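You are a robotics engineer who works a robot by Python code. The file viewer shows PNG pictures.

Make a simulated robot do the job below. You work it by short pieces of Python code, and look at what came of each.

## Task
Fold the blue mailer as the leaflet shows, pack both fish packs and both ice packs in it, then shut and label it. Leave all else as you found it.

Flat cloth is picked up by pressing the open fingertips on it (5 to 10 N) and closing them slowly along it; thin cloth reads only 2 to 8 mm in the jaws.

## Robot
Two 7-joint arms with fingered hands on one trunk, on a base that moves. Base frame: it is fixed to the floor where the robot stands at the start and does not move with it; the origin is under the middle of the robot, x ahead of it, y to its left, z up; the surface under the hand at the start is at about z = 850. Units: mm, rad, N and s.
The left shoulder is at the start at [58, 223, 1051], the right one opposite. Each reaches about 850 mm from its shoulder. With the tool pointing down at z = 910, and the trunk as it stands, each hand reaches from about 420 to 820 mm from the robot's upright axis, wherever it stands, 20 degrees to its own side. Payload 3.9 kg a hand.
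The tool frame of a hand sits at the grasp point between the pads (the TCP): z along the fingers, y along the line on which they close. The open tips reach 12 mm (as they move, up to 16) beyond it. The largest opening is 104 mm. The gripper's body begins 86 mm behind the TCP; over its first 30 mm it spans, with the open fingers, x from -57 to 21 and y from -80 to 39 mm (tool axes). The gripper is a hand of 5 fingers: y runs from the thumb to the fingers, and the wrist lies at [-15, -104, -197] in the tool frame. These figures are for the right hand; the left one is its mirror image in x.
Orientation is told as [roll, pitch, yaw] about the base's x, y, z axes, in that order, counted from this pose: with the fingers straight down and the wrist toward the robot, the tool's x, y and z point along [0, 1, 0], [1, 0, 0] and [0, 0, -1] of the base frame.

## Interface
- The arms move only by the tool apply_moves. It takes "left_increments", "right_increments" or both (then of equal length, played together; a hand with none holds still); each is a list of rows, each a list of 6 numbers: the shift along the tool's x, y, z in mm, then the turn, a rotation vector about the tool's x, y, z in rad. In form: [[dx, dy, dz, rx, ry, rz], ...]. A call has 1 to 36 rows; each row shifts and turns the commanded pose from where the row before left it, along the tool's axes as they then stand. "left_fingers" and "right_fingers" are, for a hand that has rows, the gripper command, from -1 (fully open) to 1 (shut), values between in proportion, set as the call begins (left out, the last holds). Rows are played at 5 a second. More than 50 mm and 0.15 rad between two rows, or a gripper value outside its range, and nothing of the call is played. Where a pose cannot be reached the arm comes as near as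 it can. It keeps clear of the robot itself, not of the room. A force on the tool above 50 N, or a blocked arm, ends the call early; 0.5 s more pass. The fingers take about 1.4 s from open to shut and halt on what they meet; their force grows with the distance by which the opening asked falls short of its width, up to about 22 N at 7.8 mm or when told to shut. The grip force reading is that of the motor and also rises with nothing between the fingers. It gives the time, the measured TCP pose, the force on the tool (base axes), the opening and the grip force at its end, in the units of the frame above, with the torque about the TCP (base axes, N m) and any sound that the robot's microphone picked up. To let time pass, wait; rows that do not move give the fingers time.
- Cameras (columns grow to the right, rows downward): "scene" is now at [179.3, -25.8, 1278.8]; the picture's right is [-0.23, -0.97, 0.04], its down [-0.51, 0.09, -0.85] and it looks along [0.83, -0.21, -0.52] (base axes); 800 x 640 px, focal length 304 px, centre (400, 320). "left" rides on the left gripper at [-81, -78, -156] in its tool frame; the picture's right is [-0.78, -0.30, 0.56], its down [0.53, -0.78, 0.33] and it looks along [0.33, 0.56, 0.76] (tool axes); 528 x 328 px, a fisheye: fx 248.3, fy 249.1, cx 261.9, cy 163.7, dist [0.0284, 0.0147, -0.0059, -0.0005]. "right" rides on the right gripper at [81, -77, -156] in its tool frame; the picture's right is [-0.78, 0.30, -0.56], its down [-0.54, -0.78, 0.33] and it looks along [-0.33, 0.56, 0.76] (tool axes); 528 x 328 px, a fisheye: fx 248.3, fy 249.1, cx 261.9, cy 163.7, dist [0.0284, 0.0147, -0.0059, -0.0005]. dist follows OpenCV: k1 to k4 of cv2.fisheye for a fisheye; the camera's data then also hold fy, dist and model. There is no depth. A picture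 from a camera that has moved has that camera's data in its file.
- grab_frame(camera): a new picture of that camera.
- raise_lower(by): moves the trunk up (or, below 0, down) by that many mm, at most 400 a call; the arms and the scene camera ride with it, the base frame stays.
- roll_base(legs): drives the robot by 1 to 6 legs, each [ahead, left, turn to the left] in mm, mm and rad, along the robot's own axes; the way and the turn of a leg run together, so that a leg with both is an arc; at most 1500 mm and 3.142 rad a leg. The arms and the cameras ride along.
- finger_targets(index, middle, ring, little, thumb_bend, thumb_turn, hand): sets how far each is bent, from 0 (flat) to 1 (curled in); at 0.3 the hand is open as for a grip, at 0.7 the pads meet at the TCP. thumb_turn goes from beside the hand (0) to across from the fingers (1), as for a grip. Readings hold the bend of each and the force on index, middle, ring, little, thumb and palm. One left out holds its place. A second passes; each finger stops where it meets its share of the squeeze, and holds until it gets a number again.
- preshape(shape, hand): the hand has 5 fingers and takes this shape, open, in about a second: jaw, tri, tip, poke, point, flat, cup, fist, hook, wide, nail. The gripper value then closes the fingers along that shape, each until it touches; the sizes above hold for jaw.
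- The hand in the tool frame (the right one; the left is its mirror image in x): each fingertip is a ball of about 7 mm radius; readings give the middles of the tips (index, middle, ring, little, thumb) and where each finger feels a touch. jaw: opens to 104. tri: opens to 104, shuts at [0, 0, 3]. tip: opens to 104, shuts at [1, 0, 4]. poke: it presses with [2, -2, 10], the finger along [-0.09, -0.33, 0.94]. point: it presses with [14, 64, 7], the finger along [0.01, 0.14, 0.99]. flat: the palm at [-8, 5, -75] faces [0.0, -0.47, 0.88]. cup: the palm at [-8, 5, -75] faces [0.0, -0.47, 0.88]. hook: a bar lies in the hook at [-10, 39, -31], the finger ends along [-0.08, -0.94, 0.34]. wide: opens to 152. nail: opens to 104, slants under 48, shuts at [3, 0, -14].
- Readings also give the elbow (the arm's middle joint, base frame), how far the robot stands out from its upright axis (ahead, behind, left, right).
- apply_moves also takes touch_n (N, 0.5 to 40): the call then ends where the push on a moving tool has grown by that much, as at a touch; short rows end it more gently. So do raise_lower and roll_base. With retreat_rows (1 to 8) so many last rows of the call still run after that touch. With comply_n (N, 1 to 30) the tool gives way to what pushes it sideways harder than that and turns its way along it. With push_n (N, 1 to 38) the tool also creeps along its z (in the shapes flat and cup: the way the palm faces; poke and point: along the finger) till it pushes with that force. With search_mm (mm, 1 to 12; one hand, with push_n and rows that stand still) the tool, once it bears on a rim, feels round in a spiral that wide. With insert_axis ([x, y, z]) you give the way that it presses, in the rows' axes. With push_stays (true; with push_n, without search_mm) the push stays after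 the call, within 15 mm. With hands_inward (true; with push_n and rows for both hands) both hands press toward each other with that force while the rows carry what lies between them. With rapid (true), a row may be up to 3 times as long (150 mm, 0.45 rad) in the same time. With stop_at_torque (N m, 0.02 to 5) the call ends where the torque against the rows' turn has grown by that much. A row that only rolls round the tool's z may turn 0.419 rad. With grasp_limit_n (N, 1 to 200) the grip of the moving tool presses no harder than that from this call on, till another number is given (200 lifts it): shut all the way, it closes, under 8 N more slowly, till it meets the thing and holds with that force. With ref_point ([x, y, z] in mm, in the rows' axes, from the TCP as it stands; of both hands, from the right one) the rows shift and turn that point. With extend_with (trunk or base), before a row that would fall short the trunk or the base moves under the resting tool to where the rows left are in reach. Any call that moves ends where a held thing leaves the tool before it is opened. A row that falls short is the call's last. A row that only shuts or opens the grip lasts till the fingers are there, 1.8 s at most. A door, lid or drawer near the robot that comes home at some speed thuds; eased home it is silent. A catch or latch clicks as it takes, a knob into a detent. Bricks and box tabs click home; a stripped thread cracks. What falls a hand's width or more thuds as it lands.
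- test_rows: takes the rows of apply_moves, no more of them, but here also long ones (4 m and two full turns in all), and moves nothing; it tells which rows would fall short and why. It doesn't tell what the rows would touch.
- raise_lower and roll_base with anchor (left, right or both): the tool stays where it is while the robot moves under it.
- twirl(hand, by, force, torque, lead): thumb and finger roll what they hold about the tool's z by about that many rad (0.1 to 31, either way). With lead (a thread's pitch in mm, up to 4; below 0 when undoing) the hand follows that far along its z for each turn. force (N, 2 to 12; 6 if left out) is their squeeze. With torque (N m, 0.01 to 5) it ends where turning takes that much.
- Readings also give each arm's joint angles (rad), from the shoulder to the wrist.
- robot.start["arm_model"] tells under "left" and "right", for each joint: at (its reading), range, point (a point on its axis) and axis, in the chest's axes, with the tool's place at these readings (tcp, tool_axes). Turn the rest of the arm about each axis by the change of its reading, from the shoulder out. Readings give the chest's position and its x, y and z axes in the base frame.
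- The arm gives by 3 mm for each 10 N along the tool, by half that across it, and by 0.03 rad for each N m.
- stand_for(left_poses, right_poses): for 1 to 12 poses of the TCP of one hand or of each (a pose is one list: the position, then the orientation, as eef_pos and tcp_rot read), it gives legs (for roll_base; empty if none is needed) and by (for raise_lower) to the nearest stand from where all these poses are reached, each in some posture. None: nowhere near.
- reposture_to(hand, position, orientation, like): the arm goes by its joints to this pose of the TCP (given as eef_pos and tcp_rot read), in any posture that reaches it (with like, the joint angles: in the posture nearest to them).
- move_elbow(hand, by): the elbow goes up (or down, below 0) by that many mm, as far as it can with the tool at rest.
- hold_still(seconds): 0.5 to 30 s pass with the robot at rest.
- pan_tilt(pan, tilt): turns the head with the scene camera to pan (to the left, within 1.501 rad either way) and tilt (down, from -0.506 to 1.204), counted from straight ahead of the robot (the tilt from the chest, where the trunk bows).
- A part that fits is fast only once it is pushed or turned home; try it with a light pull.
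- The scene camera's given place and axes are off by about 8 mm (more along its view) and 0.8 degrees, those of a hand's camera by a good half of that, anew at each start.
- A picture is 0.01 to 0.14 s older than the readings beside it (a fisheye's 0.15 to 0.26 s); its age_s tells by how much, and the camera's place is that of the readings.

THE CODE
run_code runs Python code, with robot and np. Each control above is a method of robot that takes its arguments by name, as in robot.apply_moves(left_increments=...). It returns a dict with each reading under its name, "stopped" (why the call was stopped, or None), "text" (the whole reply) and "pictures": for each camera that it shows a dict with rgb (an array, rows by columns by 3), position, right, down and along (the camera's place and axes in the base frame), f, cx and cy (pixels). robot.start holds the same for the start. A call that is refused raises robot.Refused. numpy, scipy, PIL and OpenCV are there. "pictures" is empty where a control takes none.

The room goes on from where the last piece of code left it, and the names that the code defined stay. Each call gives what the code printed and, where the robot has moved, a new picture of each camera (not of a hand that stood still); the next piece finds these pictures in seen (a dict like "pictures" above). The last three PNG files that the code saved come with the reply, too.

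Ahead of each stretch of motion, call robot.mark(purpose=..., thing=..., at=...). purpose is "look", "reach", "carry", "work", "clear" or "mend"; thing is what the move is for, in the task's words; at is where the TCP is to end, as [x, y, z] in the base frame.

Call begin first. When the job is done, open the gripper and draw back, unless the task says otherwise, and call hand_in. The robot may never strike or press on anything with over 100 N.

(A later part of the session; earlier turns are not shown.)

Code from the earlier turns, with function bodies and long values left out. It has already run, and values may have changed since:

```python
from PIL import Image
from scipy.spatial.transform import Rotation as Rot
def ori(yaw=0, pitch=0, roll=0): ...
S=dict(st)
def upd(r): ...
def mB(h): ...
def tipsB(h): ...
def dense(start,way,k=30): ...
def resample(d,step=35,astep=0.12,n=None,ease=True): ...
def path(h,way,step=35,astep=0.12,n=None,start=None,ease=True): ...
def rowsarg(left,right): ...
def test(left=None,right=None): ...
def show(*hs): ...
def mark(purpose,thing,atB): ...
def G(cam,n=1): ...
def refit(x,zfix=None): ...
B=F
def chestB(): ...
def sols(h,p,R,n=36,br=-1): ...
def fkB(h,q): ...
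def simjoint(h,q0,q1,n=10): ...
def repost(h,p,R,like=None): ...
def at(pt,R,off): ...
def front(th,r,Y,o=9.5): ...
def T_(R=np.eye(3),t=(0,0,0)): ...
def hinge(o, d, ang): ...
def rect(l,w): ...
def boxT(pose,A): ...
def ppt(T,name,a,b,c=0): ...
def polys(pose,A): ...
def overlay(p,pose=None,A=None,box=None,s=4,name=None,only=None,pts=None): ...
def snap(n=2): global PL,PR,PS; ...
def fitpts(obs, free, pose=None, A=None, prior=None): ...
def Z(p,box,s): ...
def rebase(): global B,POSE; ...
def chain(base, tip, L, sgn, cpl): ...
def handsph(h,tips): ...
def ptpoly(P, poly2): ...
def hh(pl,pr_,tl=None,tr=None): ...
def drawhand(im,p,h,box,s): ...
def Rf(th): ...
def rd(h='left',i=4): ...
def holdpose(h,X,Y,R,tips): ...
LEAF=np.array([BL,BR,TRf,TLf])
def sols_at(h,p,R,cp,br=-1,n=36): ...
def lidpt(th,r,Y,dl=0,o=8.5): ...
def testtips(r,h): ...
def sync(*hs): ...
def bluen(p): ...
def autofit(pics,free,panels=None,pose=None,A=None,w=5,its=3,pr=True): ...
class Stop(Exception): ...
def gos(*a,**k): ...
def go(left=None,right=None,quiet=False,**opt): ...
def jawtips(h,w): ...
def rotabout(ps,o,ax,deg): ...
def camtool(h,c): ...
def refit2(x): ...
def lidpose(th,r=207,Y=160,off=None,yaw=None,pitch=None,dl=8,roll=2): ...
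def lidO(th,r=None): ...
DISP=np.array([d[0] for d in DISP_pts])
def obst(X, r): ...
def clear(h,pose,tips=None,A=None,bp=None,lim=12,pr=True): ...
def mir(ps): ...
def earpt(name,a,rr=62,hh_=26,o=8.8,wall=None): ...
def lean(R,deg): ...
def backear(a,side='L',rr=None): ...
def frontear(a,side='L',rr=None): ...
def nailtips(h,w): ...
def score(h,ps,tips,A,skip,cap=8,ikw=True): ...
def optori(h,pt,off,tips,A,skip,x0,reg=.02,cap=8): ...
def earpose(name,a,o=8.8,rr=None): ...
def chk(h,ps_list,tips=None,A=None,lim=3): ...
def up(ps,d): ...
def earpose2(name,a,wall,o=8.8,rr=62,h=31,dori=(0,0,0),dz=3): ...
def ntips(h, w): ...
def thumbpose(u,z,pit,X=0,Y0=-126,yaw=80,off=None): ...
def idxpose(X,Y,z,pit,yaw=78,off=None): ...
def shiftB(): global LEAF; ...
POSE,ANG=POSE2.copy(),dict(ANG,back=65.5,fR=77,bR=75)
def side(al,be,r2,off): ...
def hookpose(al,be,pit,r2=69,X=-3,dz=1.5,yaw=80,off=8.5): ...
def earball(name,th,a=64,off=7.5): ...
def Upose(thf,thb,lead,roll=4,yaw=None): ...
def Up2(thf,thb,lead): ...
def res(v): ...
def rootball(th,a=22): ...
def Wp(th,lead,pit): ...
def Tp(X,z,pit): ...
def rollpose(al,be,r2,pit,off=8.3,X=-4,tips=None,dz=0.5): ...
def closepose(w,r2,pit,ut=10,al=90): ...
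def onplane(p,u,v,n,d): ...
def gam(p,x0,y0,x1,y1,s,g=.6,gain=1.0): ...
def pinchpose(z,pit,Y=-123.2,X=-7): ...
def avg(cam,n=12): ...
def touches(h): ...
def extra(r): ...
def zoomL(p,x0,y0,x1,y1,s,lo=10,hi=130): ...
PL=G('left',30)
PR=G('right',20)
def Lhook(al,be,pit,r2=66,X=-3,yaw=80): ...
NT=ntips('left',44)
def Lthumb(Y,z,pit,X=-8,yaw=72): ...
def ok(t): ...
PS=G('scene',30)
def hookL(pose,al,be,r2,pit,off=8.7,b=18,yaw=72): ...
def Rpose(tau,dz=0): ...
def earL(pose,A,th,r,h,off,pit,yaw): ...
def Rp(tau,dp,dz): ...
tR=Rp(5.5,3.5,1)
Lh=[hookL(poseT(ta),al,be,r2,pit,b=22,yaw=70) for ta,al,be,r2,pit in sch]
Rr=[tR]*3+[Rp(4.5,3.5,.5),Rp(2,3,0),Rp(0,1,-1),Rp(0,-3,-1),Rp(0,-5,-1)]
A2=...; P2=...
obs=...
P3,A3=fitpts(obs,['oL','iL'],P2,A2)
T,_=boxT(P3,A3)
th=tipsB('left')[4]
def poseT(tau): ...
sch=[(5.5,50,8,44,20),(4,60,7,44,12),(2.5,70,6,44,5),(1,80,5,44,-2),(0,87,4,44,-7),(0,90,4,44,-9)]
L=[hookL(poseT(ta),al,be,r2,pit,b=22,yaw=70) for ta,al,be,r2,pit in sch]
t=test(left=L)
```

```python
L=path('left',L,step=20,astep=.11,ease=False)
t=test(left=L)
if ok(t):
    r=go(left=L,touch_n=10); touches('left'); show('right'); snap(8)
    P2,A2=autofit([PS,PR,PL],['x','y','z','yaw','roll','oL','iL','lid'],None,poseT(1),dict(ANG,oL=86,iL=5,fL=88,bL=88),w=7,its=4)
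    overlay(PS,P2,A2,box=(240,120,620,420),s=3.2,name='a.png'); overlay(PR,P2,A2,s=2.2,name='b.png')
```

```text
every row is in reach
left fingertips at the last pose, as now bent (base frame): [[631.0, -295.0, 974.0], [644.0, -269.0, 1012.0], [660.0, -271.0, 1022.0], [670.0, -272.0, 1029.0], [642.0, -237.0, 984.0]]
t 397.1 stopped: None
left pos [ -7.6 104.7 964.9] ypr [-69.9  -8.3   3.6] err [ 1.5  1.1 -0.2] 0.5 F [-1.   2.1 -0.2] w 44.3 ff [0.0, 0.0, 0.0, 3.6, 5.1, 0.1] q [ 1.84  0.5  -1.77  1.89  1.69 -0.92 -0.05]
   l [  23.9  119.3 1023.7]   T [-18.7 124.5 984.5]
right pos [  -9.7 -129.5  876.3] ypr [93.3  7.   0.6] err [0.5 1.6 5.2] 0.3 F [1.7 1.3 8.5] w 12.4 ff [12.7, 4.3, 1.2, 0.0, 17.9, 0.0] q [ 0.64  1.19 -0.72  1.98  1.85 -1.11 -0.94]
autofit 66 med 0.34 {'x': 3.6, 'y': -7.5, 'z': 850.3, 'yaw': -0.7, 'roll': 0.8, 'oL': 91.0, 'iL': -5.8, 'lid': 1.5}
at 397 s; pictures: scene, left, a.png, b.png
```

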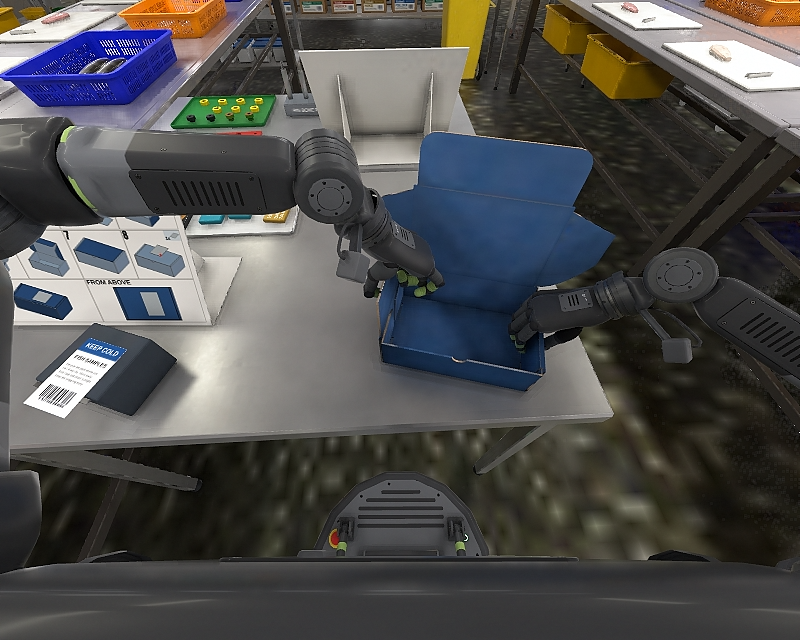

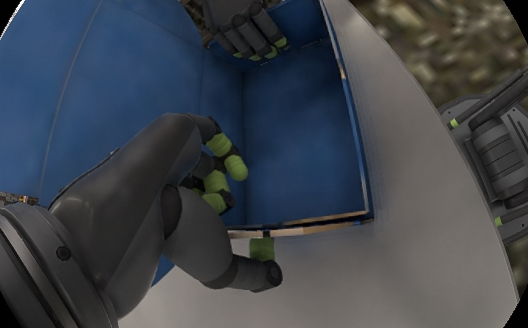

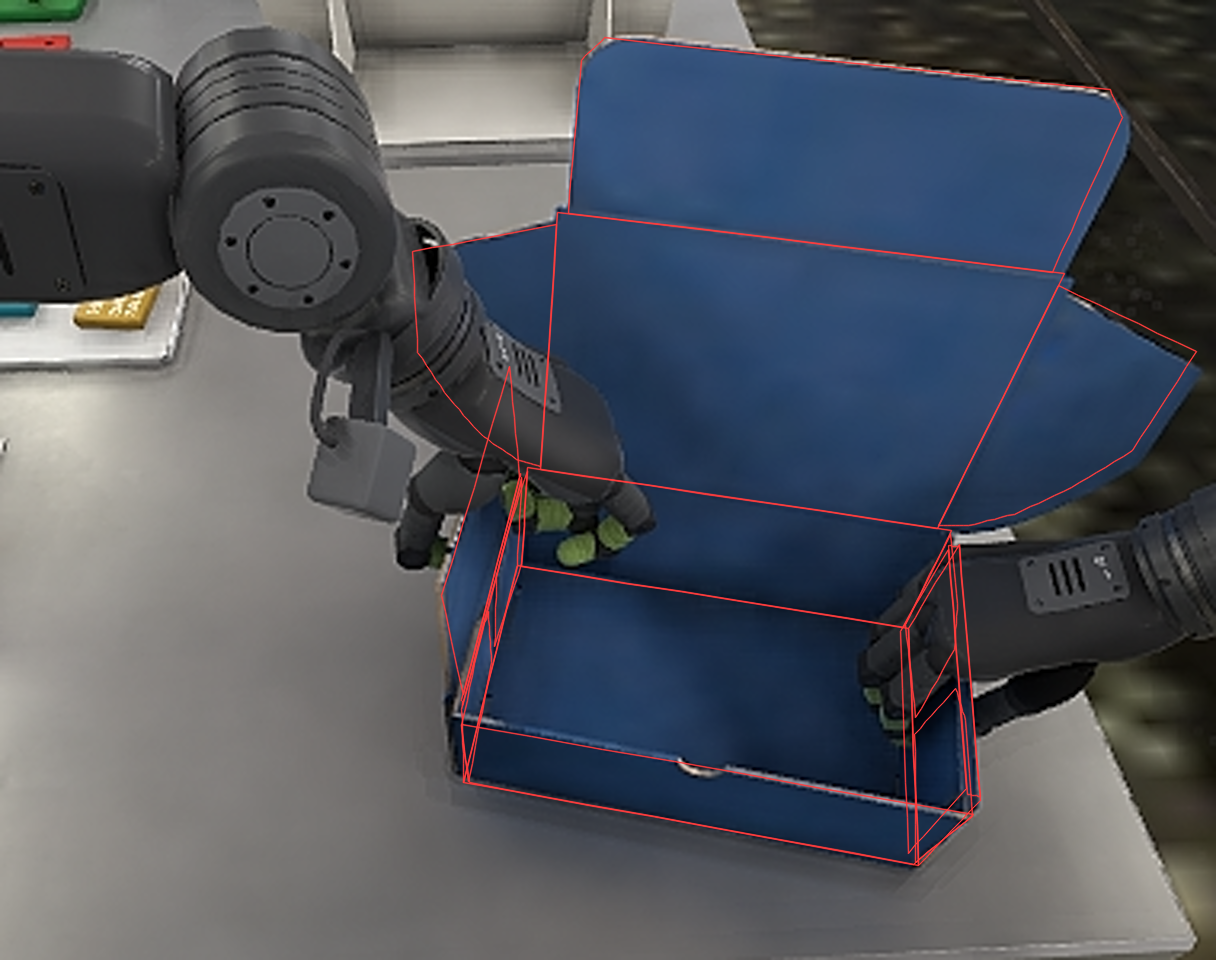

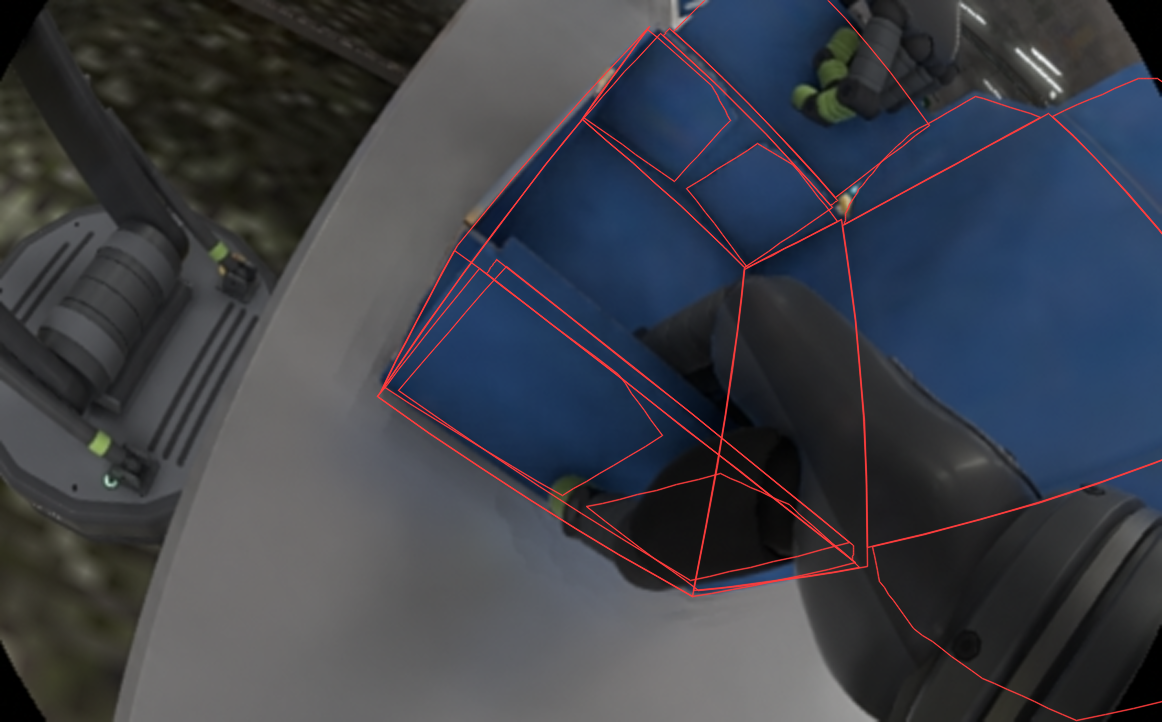

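```python
print(B.l(LEAF).round()); print(B.l(DISP).round())
JT=jawtips('left',65); JT[:3,2]=[4,4,1]
def Lroll(al,be,r2,pit,off=8.3,X=-8,yaw=88,tips=None,dY=0,dz=.5):
    u,z=side(al,be,r2,off); R=Rot.from_euler('x',np.radians(pit)).as_matrix()@ori(yaw,0,0); t=(JT if tips is None else tips)*[-1,1,1]
    f=(t[0]+t[1])/2 if yaw>82 else t[0]*(1-.5*max(0,(yaw-72)/10))+t[1]*.5*max(0,(yaw-72)/10)
    ps=mir(at((X,-126-u,z+dz),R,f)); return (ps[0]+[0,dY,0],ps[1])
for yaw,X in [(88,-8),(75,-20),(68,-20),(60,-20),(60,-35)]:
    for a in [(47,10,66,40,22),(62,25,66,38,9),(76,42,64,33,8.3)]:
        ps=Lroll(*a,X=X,yaw=yaw,dY=-3); print(yaw,X,a,ps[0].round(),end=''); clear('left',ps,tips=JT,A=dict(ANG,oL=a[0],iL=a[1]),lim=12)
```

```text
[[-132.  887.  852.]
 [ -50.  473.  852.]
 [ 104.  505. 1113.]
 [  23.  919. 1113.]]
[[-263.  607.  926.]
 [-272.  531.  925.]
 [-117.  618.  919.]
 [-132.  498.  920.]
 [-135.  495.  852.]
 [-151.  593.  928.]
 [-160.  516.  928.]]
88 -8 (47, 10, 66, 40, 22) [-12. 270. 937.]   left leaflet/wrist:-10, iL/middle2:2, iL/middle3:2, iL/index2:3, iL/index3:3, iL/ring2:4, iL/ring3:4
88 -8 (62, 25, 66, 38, 9) [-12. 209. 974.]   left iL/middle2:-2, iL/middle3:-2, iL/index3:-1, iL/index2:-0, iL/ring3:1, iL/ring2:2
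88 -8 (76, 42, 64, 33, 8.3) [-12. 155. 979.]   left iL/index3:-1, iL/middle3:-1, iL/ring3:2, iL/middle2:5, iL/index2:6, iL/ring2:9
75 -20 (47, 10, 66, 40, 22) [-27. 269. 937.]   left iL/index2:3, iL/index3:3, iL/middle2:6, iL/middle3:6, iL/ring2:12, iL/ring3:12, leaflet/wrist:23
75 -20 (62, 25, 66, 38, 9) [-27. 209. 974.]   left iL/index3:-1, iL/index2:-0, iL/middle2:1, iL/middle3:1, iL/ring2:7, iL/ring3:7
75 -20 (76, 42, 64, 33, 8.3) [-27. 154. 979.]   left iL/index3:-1, iL/middle3:1, iL/ring3:5, iL/index2:6, iL/middle2:6
68 -20 (47, 10, 66, 40, 22) [-29. 269. 937.]   left iL/index2:4, iL/index3:4, iL/middle2:9, iL/middle3:9
68 -20 (62, 25, 66, 38, 9) [-29. 209. 974.]   left iL/index3:-1, iL/index2:-0, iL/middle2:3, iL/middle3:3, iL/ring2:11, iL/ring3:11
68 -20 (76, 42, 64, 33, 8.3) [-29. 154. 979.]   left iL/index3:-1, iL/middle3:2, iL/index2:6, iL/ring3:7, iL/middle2:8
60 -20 (47, 10, 66, 40, 22) [-35. 268. 938.]   left iL/index2:5, iL/index3:5
60 -20 (62, 25, 66, 38, 9) [-35. 207. 975.]   left iL/index3:-0, iL/index2:0, iL/middle2:5, iL/middle3:5
60 -20 (76, 42, 64, 33, 8.3) [-35. 153. 980.]   left iL/index3:-1, iL/middle3:3, iL/index2:7, iL/middle2:9, iL/ring3:9
60 -35 (47, 10, 66, 40, 22) [-50. 268. 938.]   left iL/index2:5, iL/index3:5
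60 -35 (62, 25, 66, 38, 9) [-50. 207. 975.]   left iL/index3:-0, iL/index2:0, iL/middle2:5, iL/middle3:5
60 -35 (76, 42, 64, 33, 8.3) [-50. 153. 980.]   left iL/index3:-1, iL/middle3:3, iL/index2:7, iL/middle2:9, iL/ring3:9
at 397 s; pictures: none, as the robot has not moved
```

```python
P0=poseT(0)
w=[hookL(P0,al,be,r2,pit,off=off,b=22,yaw=70) for al,be,r2,pit,off in [(75,5,46,2,8.7),(60,6,50,12,9),(50,7,62,20,11),(46,8,96,26,12)]]
w.append((np.array([-28,266,1003.]),Lroll(47,10,66,34,yaw=68)[1]))
L=path('left',w,step=32,astep=.12)
for i,l in enumerate(L):
    o=clear('left',l,A=dict(ANG,oL=48,iL=8),lim=4,pr=False); print(i,(l[0]+l[1]@NT[4]).round(),{k:round(v) for k,v in o.items()})
clear('left',L[-1],tips=jawtips('left',104),A=dict(ANG,oL=50,iL=8),lim=25)
t=test(left=L)
if ok(t):
    mark('reach','left inner wall of the mailer',L[-1][0])
    r=go(left=L,left_fingers=1-44/52)
    if not r['stopped']:
        r=upd(robot.preshape(shape='jaw',hand='left')); print(r['stopped']); extra(r)
    snap(8)
    for a0 in (35,45,55): P2,A2=autofit([PS,PR,PL],['x','y','yaw','oL','iL','lid'],None,poseT(0),dict(ANG,oL=a0,iL=8,fL=84,bL=84),w=7,its=4)
    overlay(PS,P2,A2,box=(240,120,620,420),s=3.2,name='a.png'); overlay(PL,P2,A2,s=2.2,name='b.png')
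```

```text
0 [-21. 138. 983.] {}
1 [-21. 156. 981.] {}
2 [-21. 176. 976.] {}
3 [-21. 196. 969.] {('iL', 'thumb2'): -10, ('iL', 'thumb3'): -10}
4 [-21. 217. 966.] {('iL', 'thumb2'): 2, ('iL', 'thumb3'): -9}
5 [-21. 238. 976.] {('iL', 'thumb3'): 3}
6 [-25. 260. 989.] {}
7 [-36. 285. 996.] {}
8 [ -41.  297. 1000.] {}
   left 
every row is in reach
left fingertips at the last pose, as now bent (base frame): [[706.0, -134.0, 1029.0], [727.0, -92.0, 1037.0], [746.0, -88.0, 1040.0], [758.0, -86.0, 1042.0], [711.0, -83.0, 999.0]]
t 399.3 stopped: None
left pos [ -27.1  266.8 1002.9] ypr [-63.9  31.6 -14.2] err [ 0.9  0.8 -0.1] 0.4 F [-0.5 -0.5  0.2] w 43.8 ff [0.0, 0.1, 0.0, 0.1, 0.2, 0.1] q [ 1.31  1.16 -1.33  1.78  2.59 -0.94 -1.1 ]
None
autofit 223 med 0.42 {'x': 1.8, 'y': -5.7, 'yaw': -0.9, 'oL': 42.2, 'iL': 1.5, 'lid': 4.7}
autofit 223 med 0.42 {'x': 1.8, 'y': -5.7, 'yaw': -0.9, 'oL': 42.4, 'iL': 1.3, 'lid': 4.7}
autofit 225 med 0.42 {'x': 1.8, 'y': -5.7, 'yaw': -0.9, 'oL': 42.4, 'iL': 1.2, 'lid': 4.7}
at 400 s; pictures: scene, left, a.png, b.png
```

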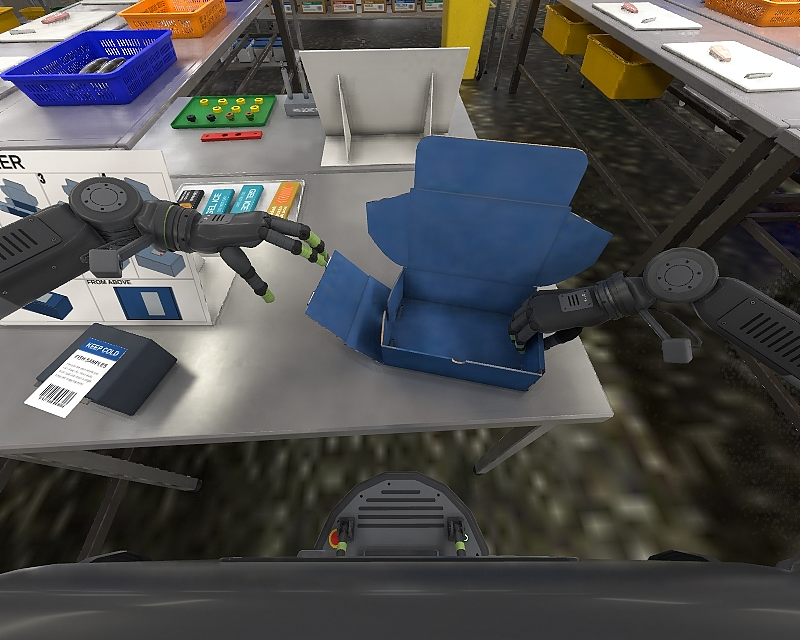

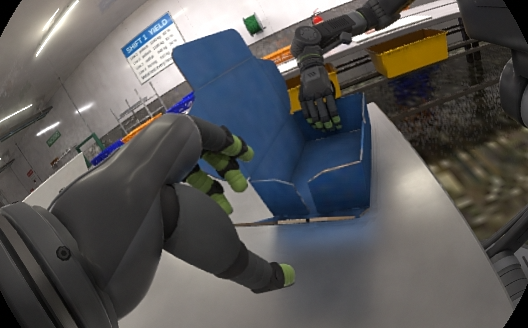

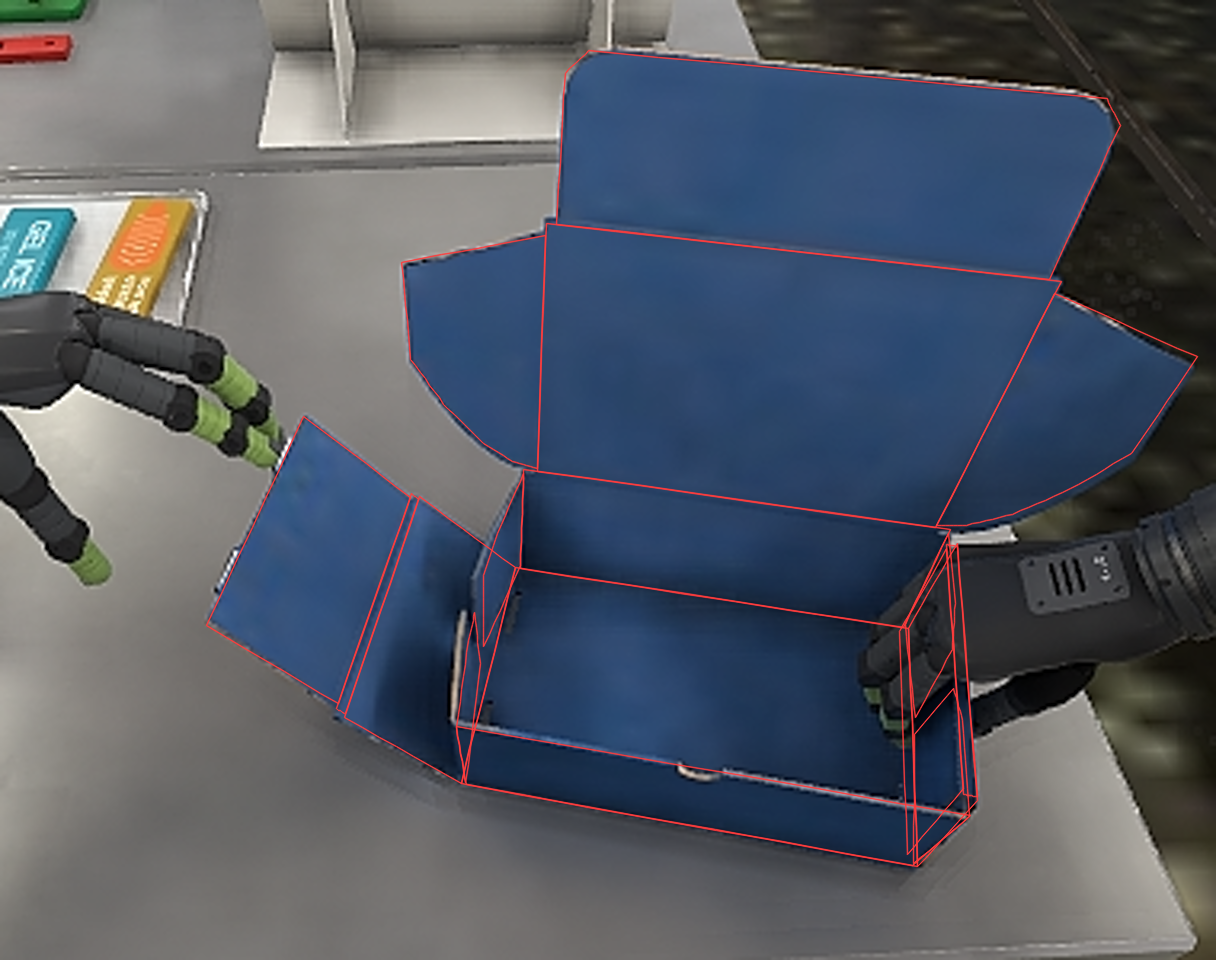

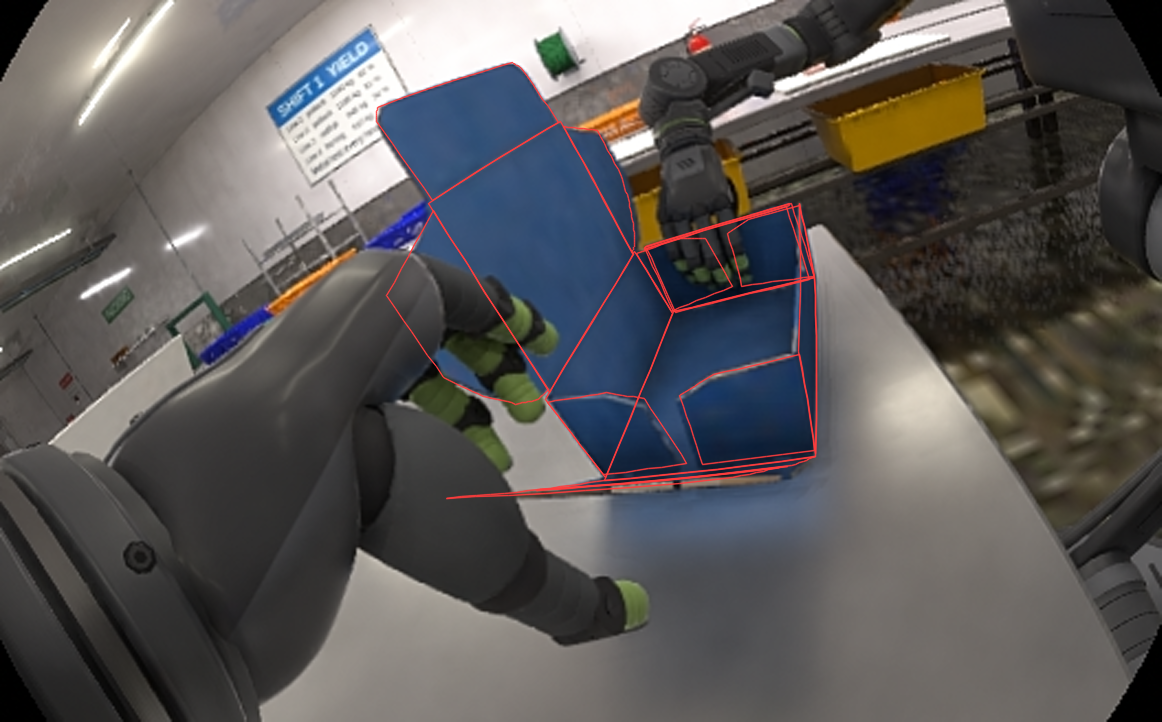

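```python
POSE=np.array([1.8,-5.7,851.2,-.9,0,0]); ANG.update(oL=42,iL=3,fL=82,bL=81,lid=4.7); rebase()
PH=[(42,4,74,42,32,68,-20),(42,4,62,46,18,68,-20),(52,14,62,44,12,69,-20),(63,25,63,40,9.5,72,-18),(76,42,63,33,8.3,78,-14),(85,62,62,25,8.3,84,-10),(88,80,61,20,8.3,88,-6),(89,95,61,18,8.3,88,-4),(89,108,61,18,8.3,88,-4)]
K=[Lroll(al,be,r2,pit,off,X=X,yaw=yaw) for al,be,r2,pit,off,yaw,X in PH]
for a,ps in zip(PH,K): print(a[:2],ps[0].round(),end=''); clear('left',ps,tips=JT,A=dict(ANG,oL=a[0],iL=a[1],fL=max(82,a[0]),bL=max(81,a[0])),lim=10)
pre=(K[0][0]+[0,3,38],K[0][1])
L1=path('left',[pre,K[0],K[1]],step=22,astep=.11); chk('left',L1,tips=JT,lim=6)
L2=path('left',K[2:5],step=24,astep=.11,start=K[1],ease=False)
L3=path('left',K[5:],step=22,astep=.11,start=K[4],ease=False)
t=test(left=L1+L2+L3); print(len(L1),len(L2),len(L3))
if ok(t):
    mark('work','left inner wall of the mailer',K[4][0])
    r=go(left=L1+L2,left_fingers=1-65/52+0*1); touches('left'); show('right'); snap(6)
    overlay(PS,A=dict(ANG,oL=76,iL=42),box=(240,120,620,420),s=3.2,name='a.png'); overlay(PR,A=dict(ANG,oL=76,iL=42),s=2.2,name='b.png')
```

```text
B [ 592.19 -364.42    0.  ] -31.682980038080238
(42, 4) [-29. 297. 918.]   left leaflet/wrist:10
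(42, 4) [-29. 277. 917.]   left iL/index2:-1, iL/index3:-1, iL/middle2:3, iL/middle3:5, leaflet/wrist:5, iL/index1:9, iL/middle1:10
(52, 14) [-29. 247. 948.]   left iL/index2:-2, iL/index3:-2, iL/middle2:3, iL/middle3:3
(63, 25) [-24. 209. 970.]   left iL/index3:1, iL/index2:1, iL/middle2:4, iL/middle3:4
(76, 42) [-21. 158. 978.]   left iL/index3:-1, iL/middle3:1, iL/ring3:5, iL/index2:6, iL/middle2:6
(85, 62) [-17. 120. 966.]   left iL/index3:-0, iL/middle3:-0, iL/ring3:3
(88, 80) [-10. 106. 949.]   left iL/middle3:-0, iL/index3:-0, iL/ring3:3, sL/thumb3:4, oL/thumb3:4, iL/thumb3:8, fL/thumb3:10
(89, 95) [ -8. 100. 933.]   left iL/middle3:-0, iL/index3:-0, oL/thumb3:1, iL/ring3:3, fL/thumb3:4, sL/thumb3:8
(89, 108) [ -8. 101. 918.]   left iL/middle3:-0, iL/index3:-0, oL/thumb3:1, iL/ring3:2, fL/thumb3:4
  chk left 3 {'leaflet/wrist': 24}
  chk left 4 {'leaflet/wrist': 14}
  chk left 5 {'iL/index2': 4, 'iL/index3': 4, 'leaflet/wrist': 7}
  chk left 6 {'iL/index2': -2, 'iL/index3': -2, 'iL/middle2': 2, 'iL/middle3': 3, 'leaflet/wrist': 5}
every row is in reach
left fingertips at the last pose, as now bent (base frame): [[607.0, -320.0, 933.0], [621.0, -328.0, 932.0], [638.0, -331.0, 932.0], [656.0, -332.0, 947.0], [665.0, -228.0, 898.0]]
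7 6 5
t 403.4 stopped: None
left pos [-20.2 157.1 978.3] ypr [-75.6  32.4  -7.6] err [ 1.1 -0.5 -0.1] 0.3 F [ 1.   1.  -0.2] w 64.5 ff [0.7, 0.1, 0.0, 0.0, 0.0, 0.0] q [ 1.07  0.84 -1.06  1.81  2.22 -0.92 -0.94]
   i [-21.1 114.9 991.6]
right pos [  -9.6 -123.9  876.1] ypr [94.3  6.9  0.5] err [0.3 1.7 5. ] 0.3 F [-0.5 -0.5  7.4] w 12.3 ff [12.5, 3.8, 1.5, 0.1, 18.5, 0.0] q [ 0.64  1.19 -0.72  1.98  1.85 -1.11 -0.95]
at 403 s; pictures: scene, left, a.png, b.png
```

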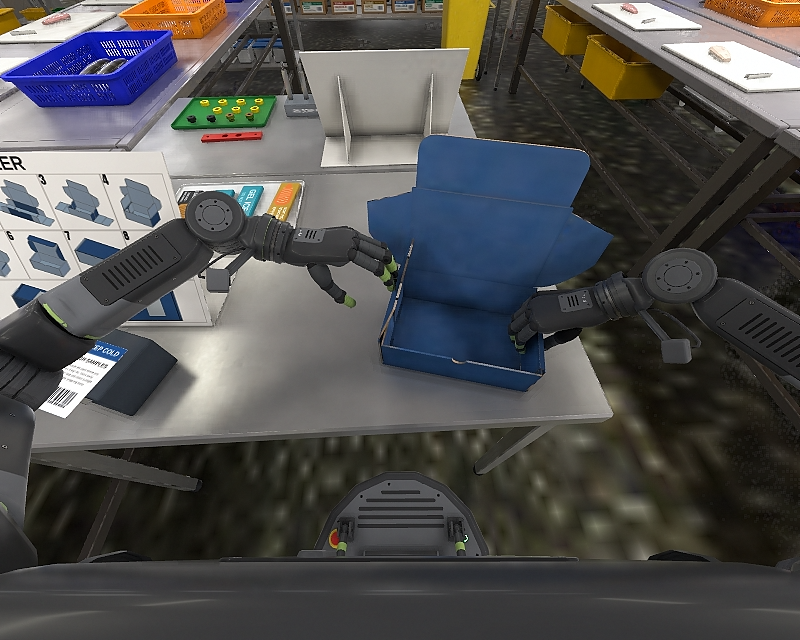

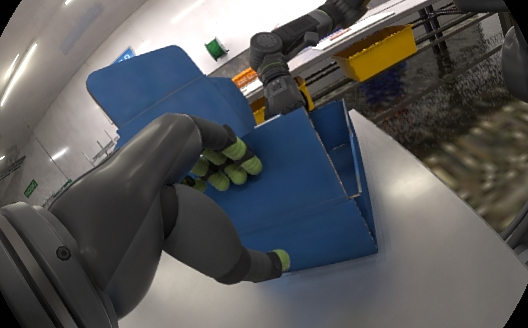

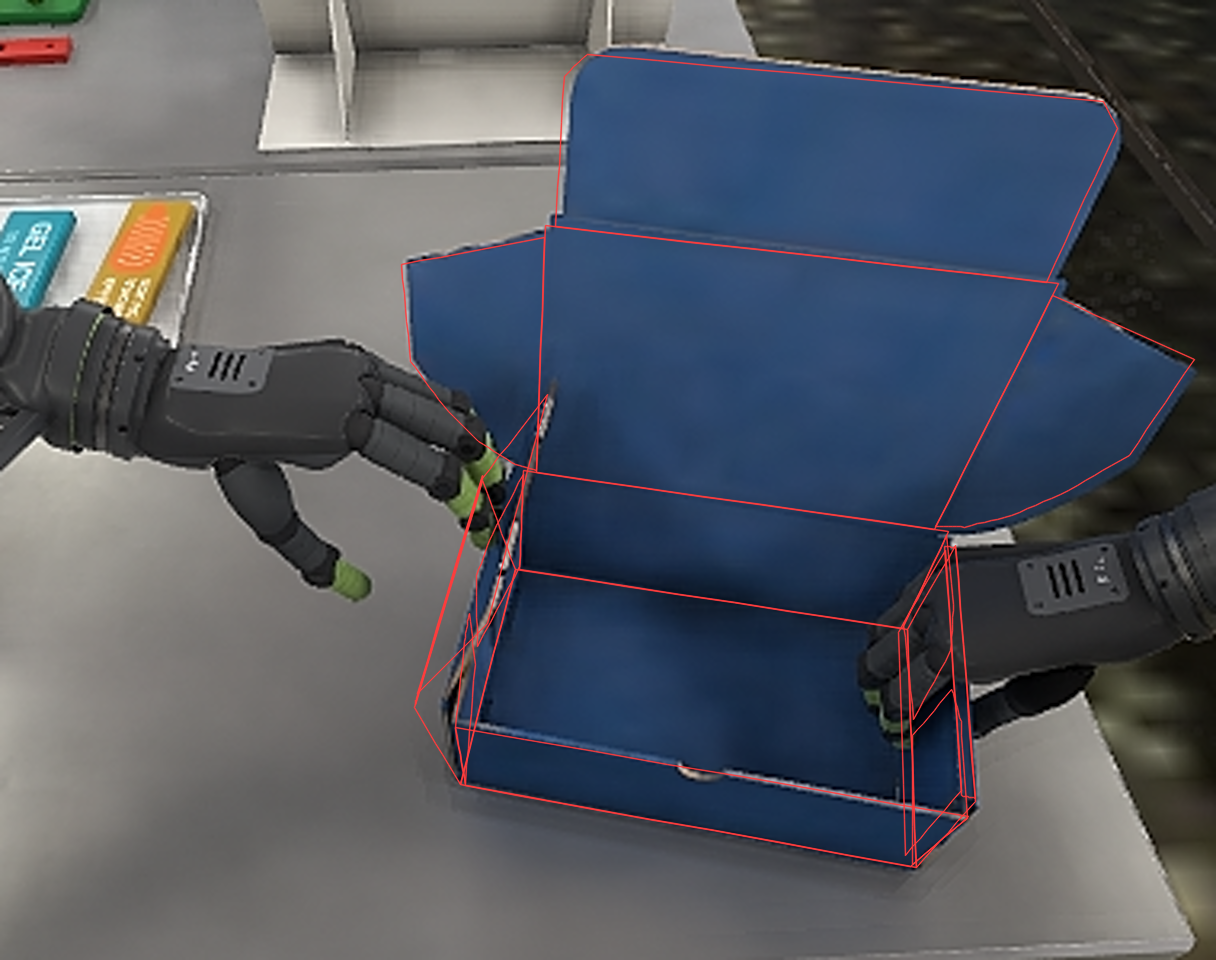

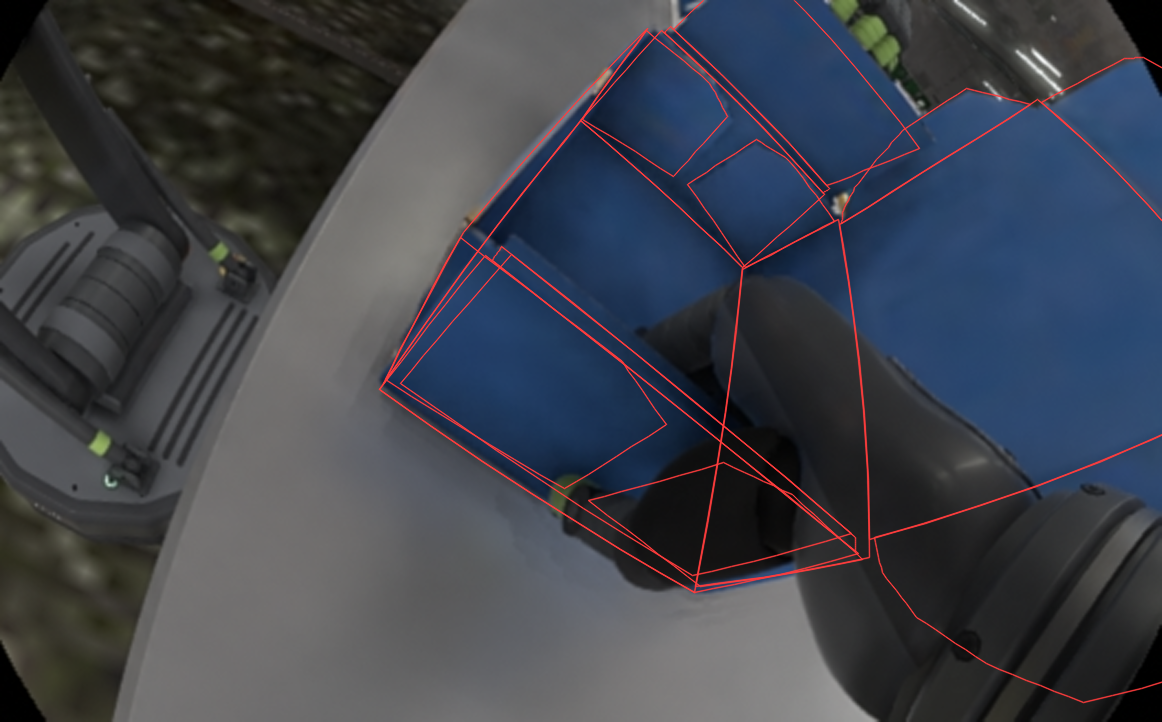

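```python
def elb(h='left'): return B.l(np.array(S[h+'_elbow'])).round()
print(elb())
mark('work','left inner wall of the mailer',K[-1][0])
r=go(left=L3); touches('left'); show('right'); print(elb()); snap(6)
overlay(PS,A=dict(ANG,oL=89,iL=108,fL=89,bL=89),box=(240,120,620,420),s=3.2,name='a.png'); Image.fromarray(gam(PR,200,0,440,160,5,.7)).save('b.png'); Image.fromarray(gam(PL,100,40,440,328,3.2,.8)).save('c.png')
```

```text
[-278.  519. 1046.]
t 404.9 stopped: None
left pos [ -6.6 100.4 918.8] ypr [-87.7  18.4  -0.8] err [ 1.3 -0.2  0.4] 0.5 F [-0.5  0.8  2.5] w 65.6 ff [0.2, 1.7, 0.1, 0.0, 0.0, 0.1] q [ 1.2   0.61 -1.26  1.71  1.94 -0.97 -0.89]
   m [ 10.5  58.5 920.7]
right pos [  -9.6 -123.8  875.9] ypr [94.3  6.9  0.5] err [0.4 1.8 4.8] 0.3 F [0.8 0.6 7.8] w 13.4 ff [13.1, 3.6, 2.3, 0.0, 18.0, 0.0] q [ 0.64  1.19 -0.72  1.98  1.85 -1.11 -0.95]
[-216.  474. 1050.]
at 405 s; pictures: scene, left, a.png, b.png, c.png
```

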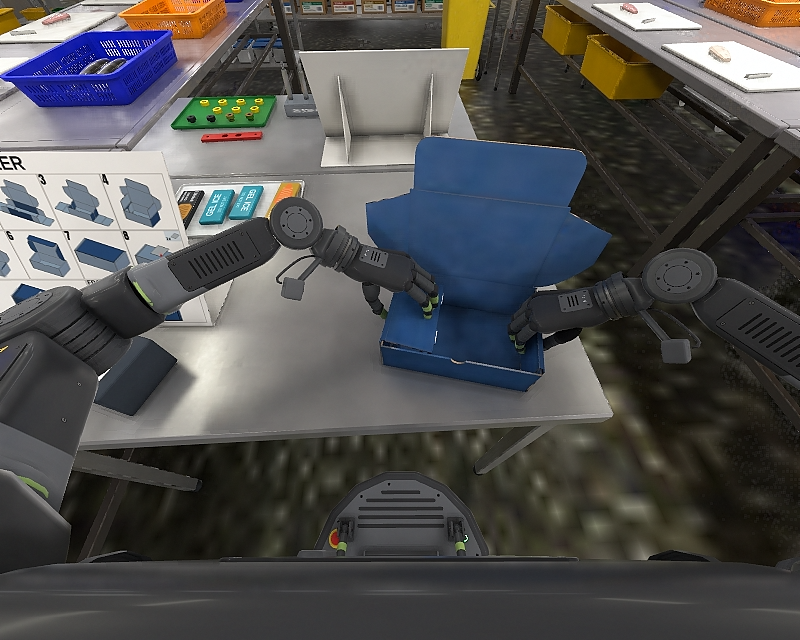

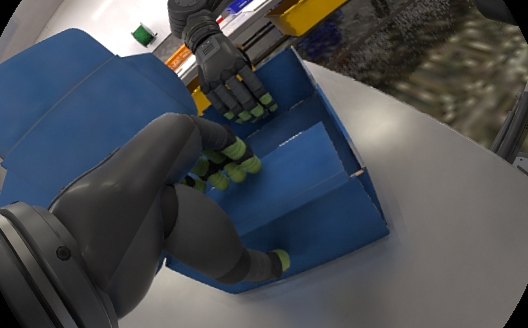

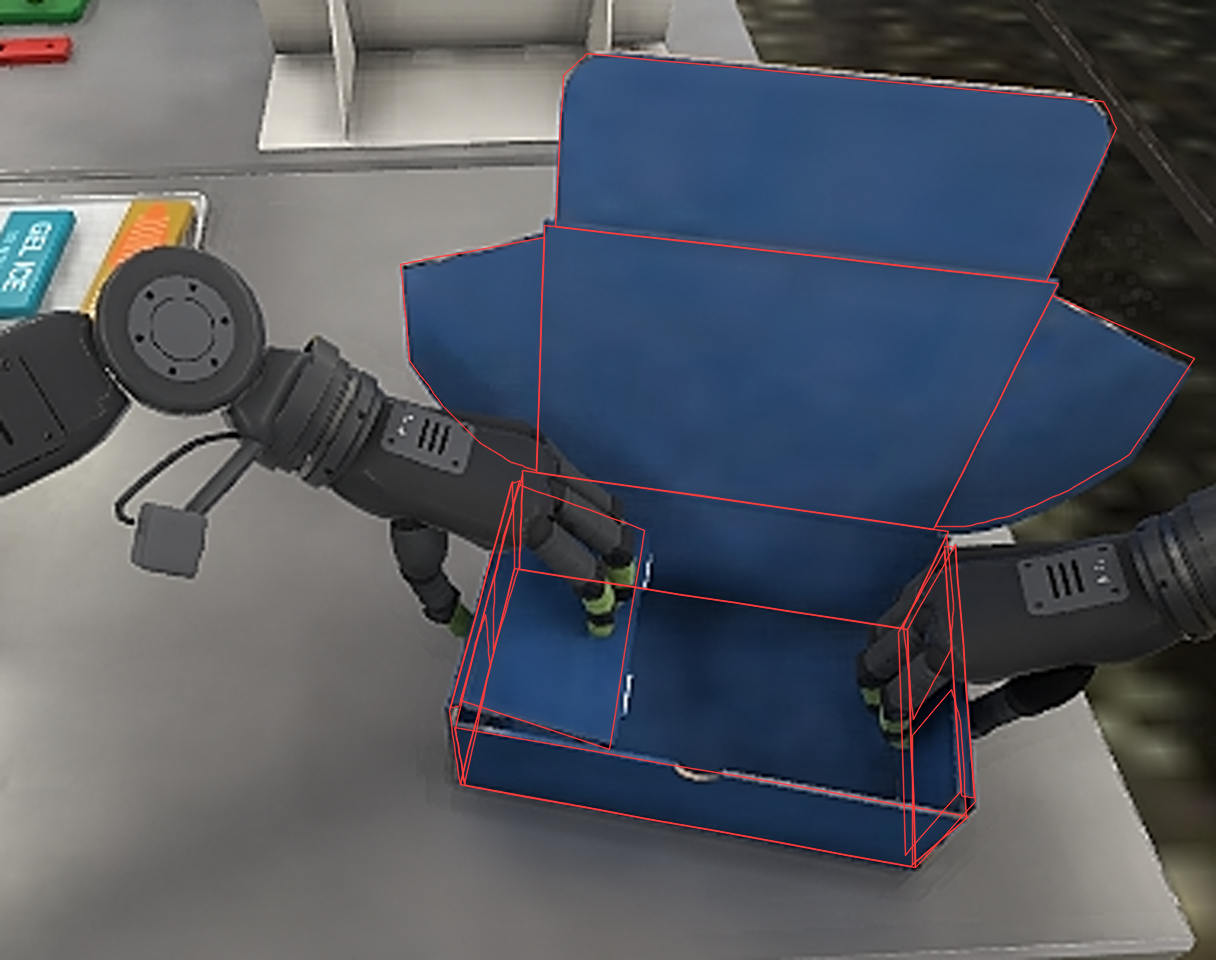

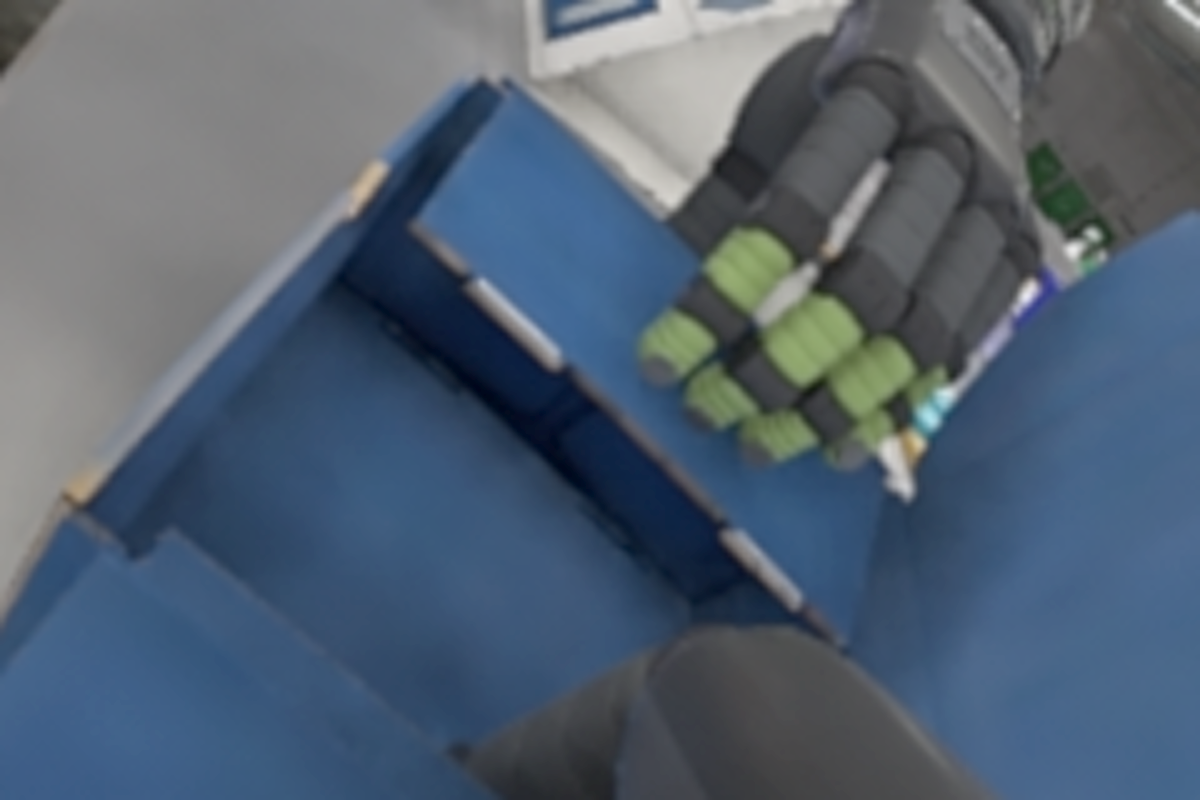

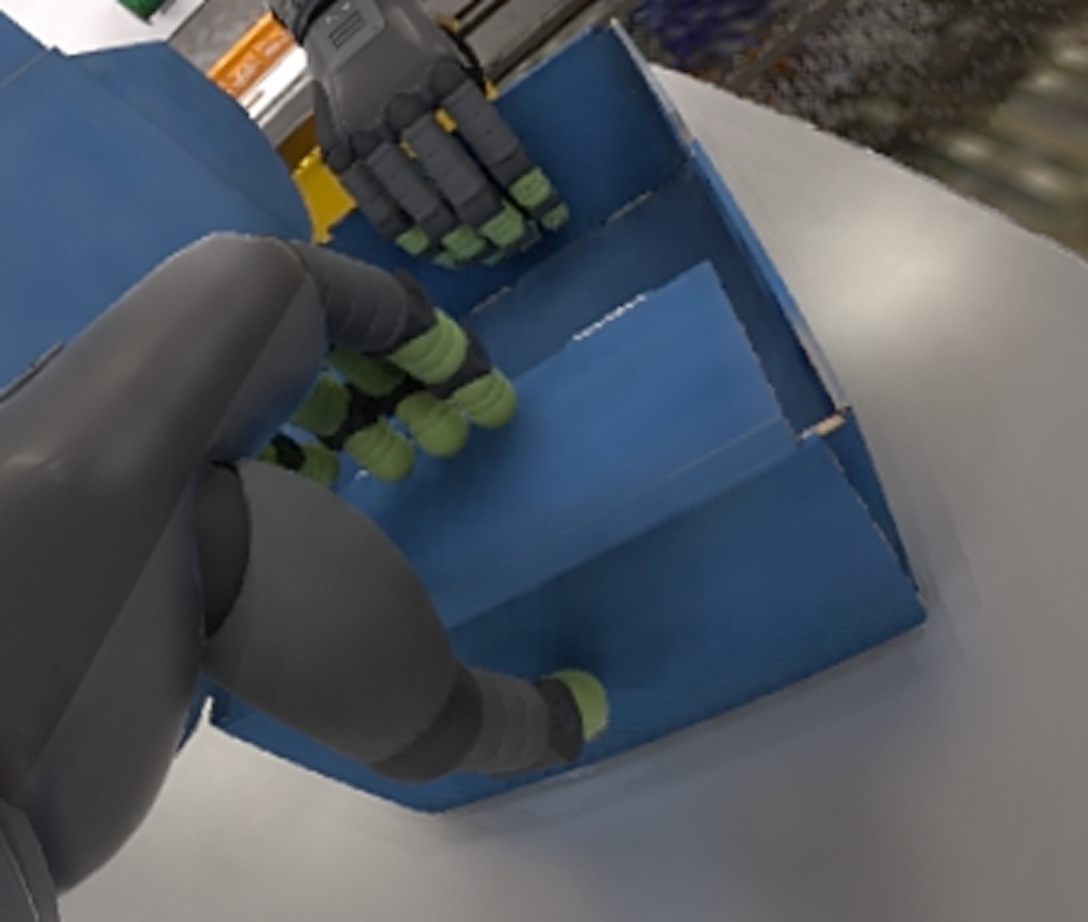

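```python
import io,contextlib
def Lclose(w,r2,pit):
    with contextlib.redirect_stdout(io.StringIO()): ps,be=closepose(w,r2,pit)
    ps=mir(ps); print(w,'be',round(be),ps[0].round()); return ps
c1=Lclose(54,61,17); c2=Lclose(32,58,10)
def Lpinch(z,pit,Y=123.2,X=-7): return mir(pinchpose(z,pit,Y=-Y,X=X))
c3=Lpinch(882,10)
mark('work','left inner wall of the mailer',c3[0])
r=gos(left=path('left',[c1],n=2),left_fingers=1-54/52,grasp_limit_n=12); touches('left')
r=gos(left=path('left',[c2],n=3),left_fingers=1-32/52); touches('left')
snap(6); Image.fromarray(gam(PR,200,0,440,160,5,.7)).save('b.png')
```

```text
54 be 132 [ -8. 103. 895.]
32 be 157 [ -7. 113. 884.]
t 406.0 stopped: None
left pos [ -6.3 103.3 896.1] ypr [-87.7  17.4  -0.2] err [1.4 0.  1.4] 0.6 F [-0.3  2.   4.1] w 55.5 ff [1.6, 0.6, 0.3, 0.0, 3.5, 0.0] q [ 1.16  0.61 -1.27  1.7   1.92 -0.96 -0.92]
   i [-10.5  71.8 899.2]   m [  5.8  70.8 898.4]   T [ -7.1 128.4 883. ]
t 407.2 stopped: None
left pos [ -6.6 110.9 885.8] ypr [-87.7  10.2  -0.2] err [ 0.7 -2.   1.5] 0.4 F [ 0.7 -0.   2.3] w 41.0 ff [1.8, 0.5, 0.1, 0.0, 1.6, 0.0] q [ 1.22  0.59 -1.33  1.7   1.82 -1.   -0.83]
   i [ -9.9  87.1 883.4]   m [  4.8  86.6 883.8]   T [ -7.3 128.6 879.3]
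at 408 s; pictures: scene, left, b.png
```

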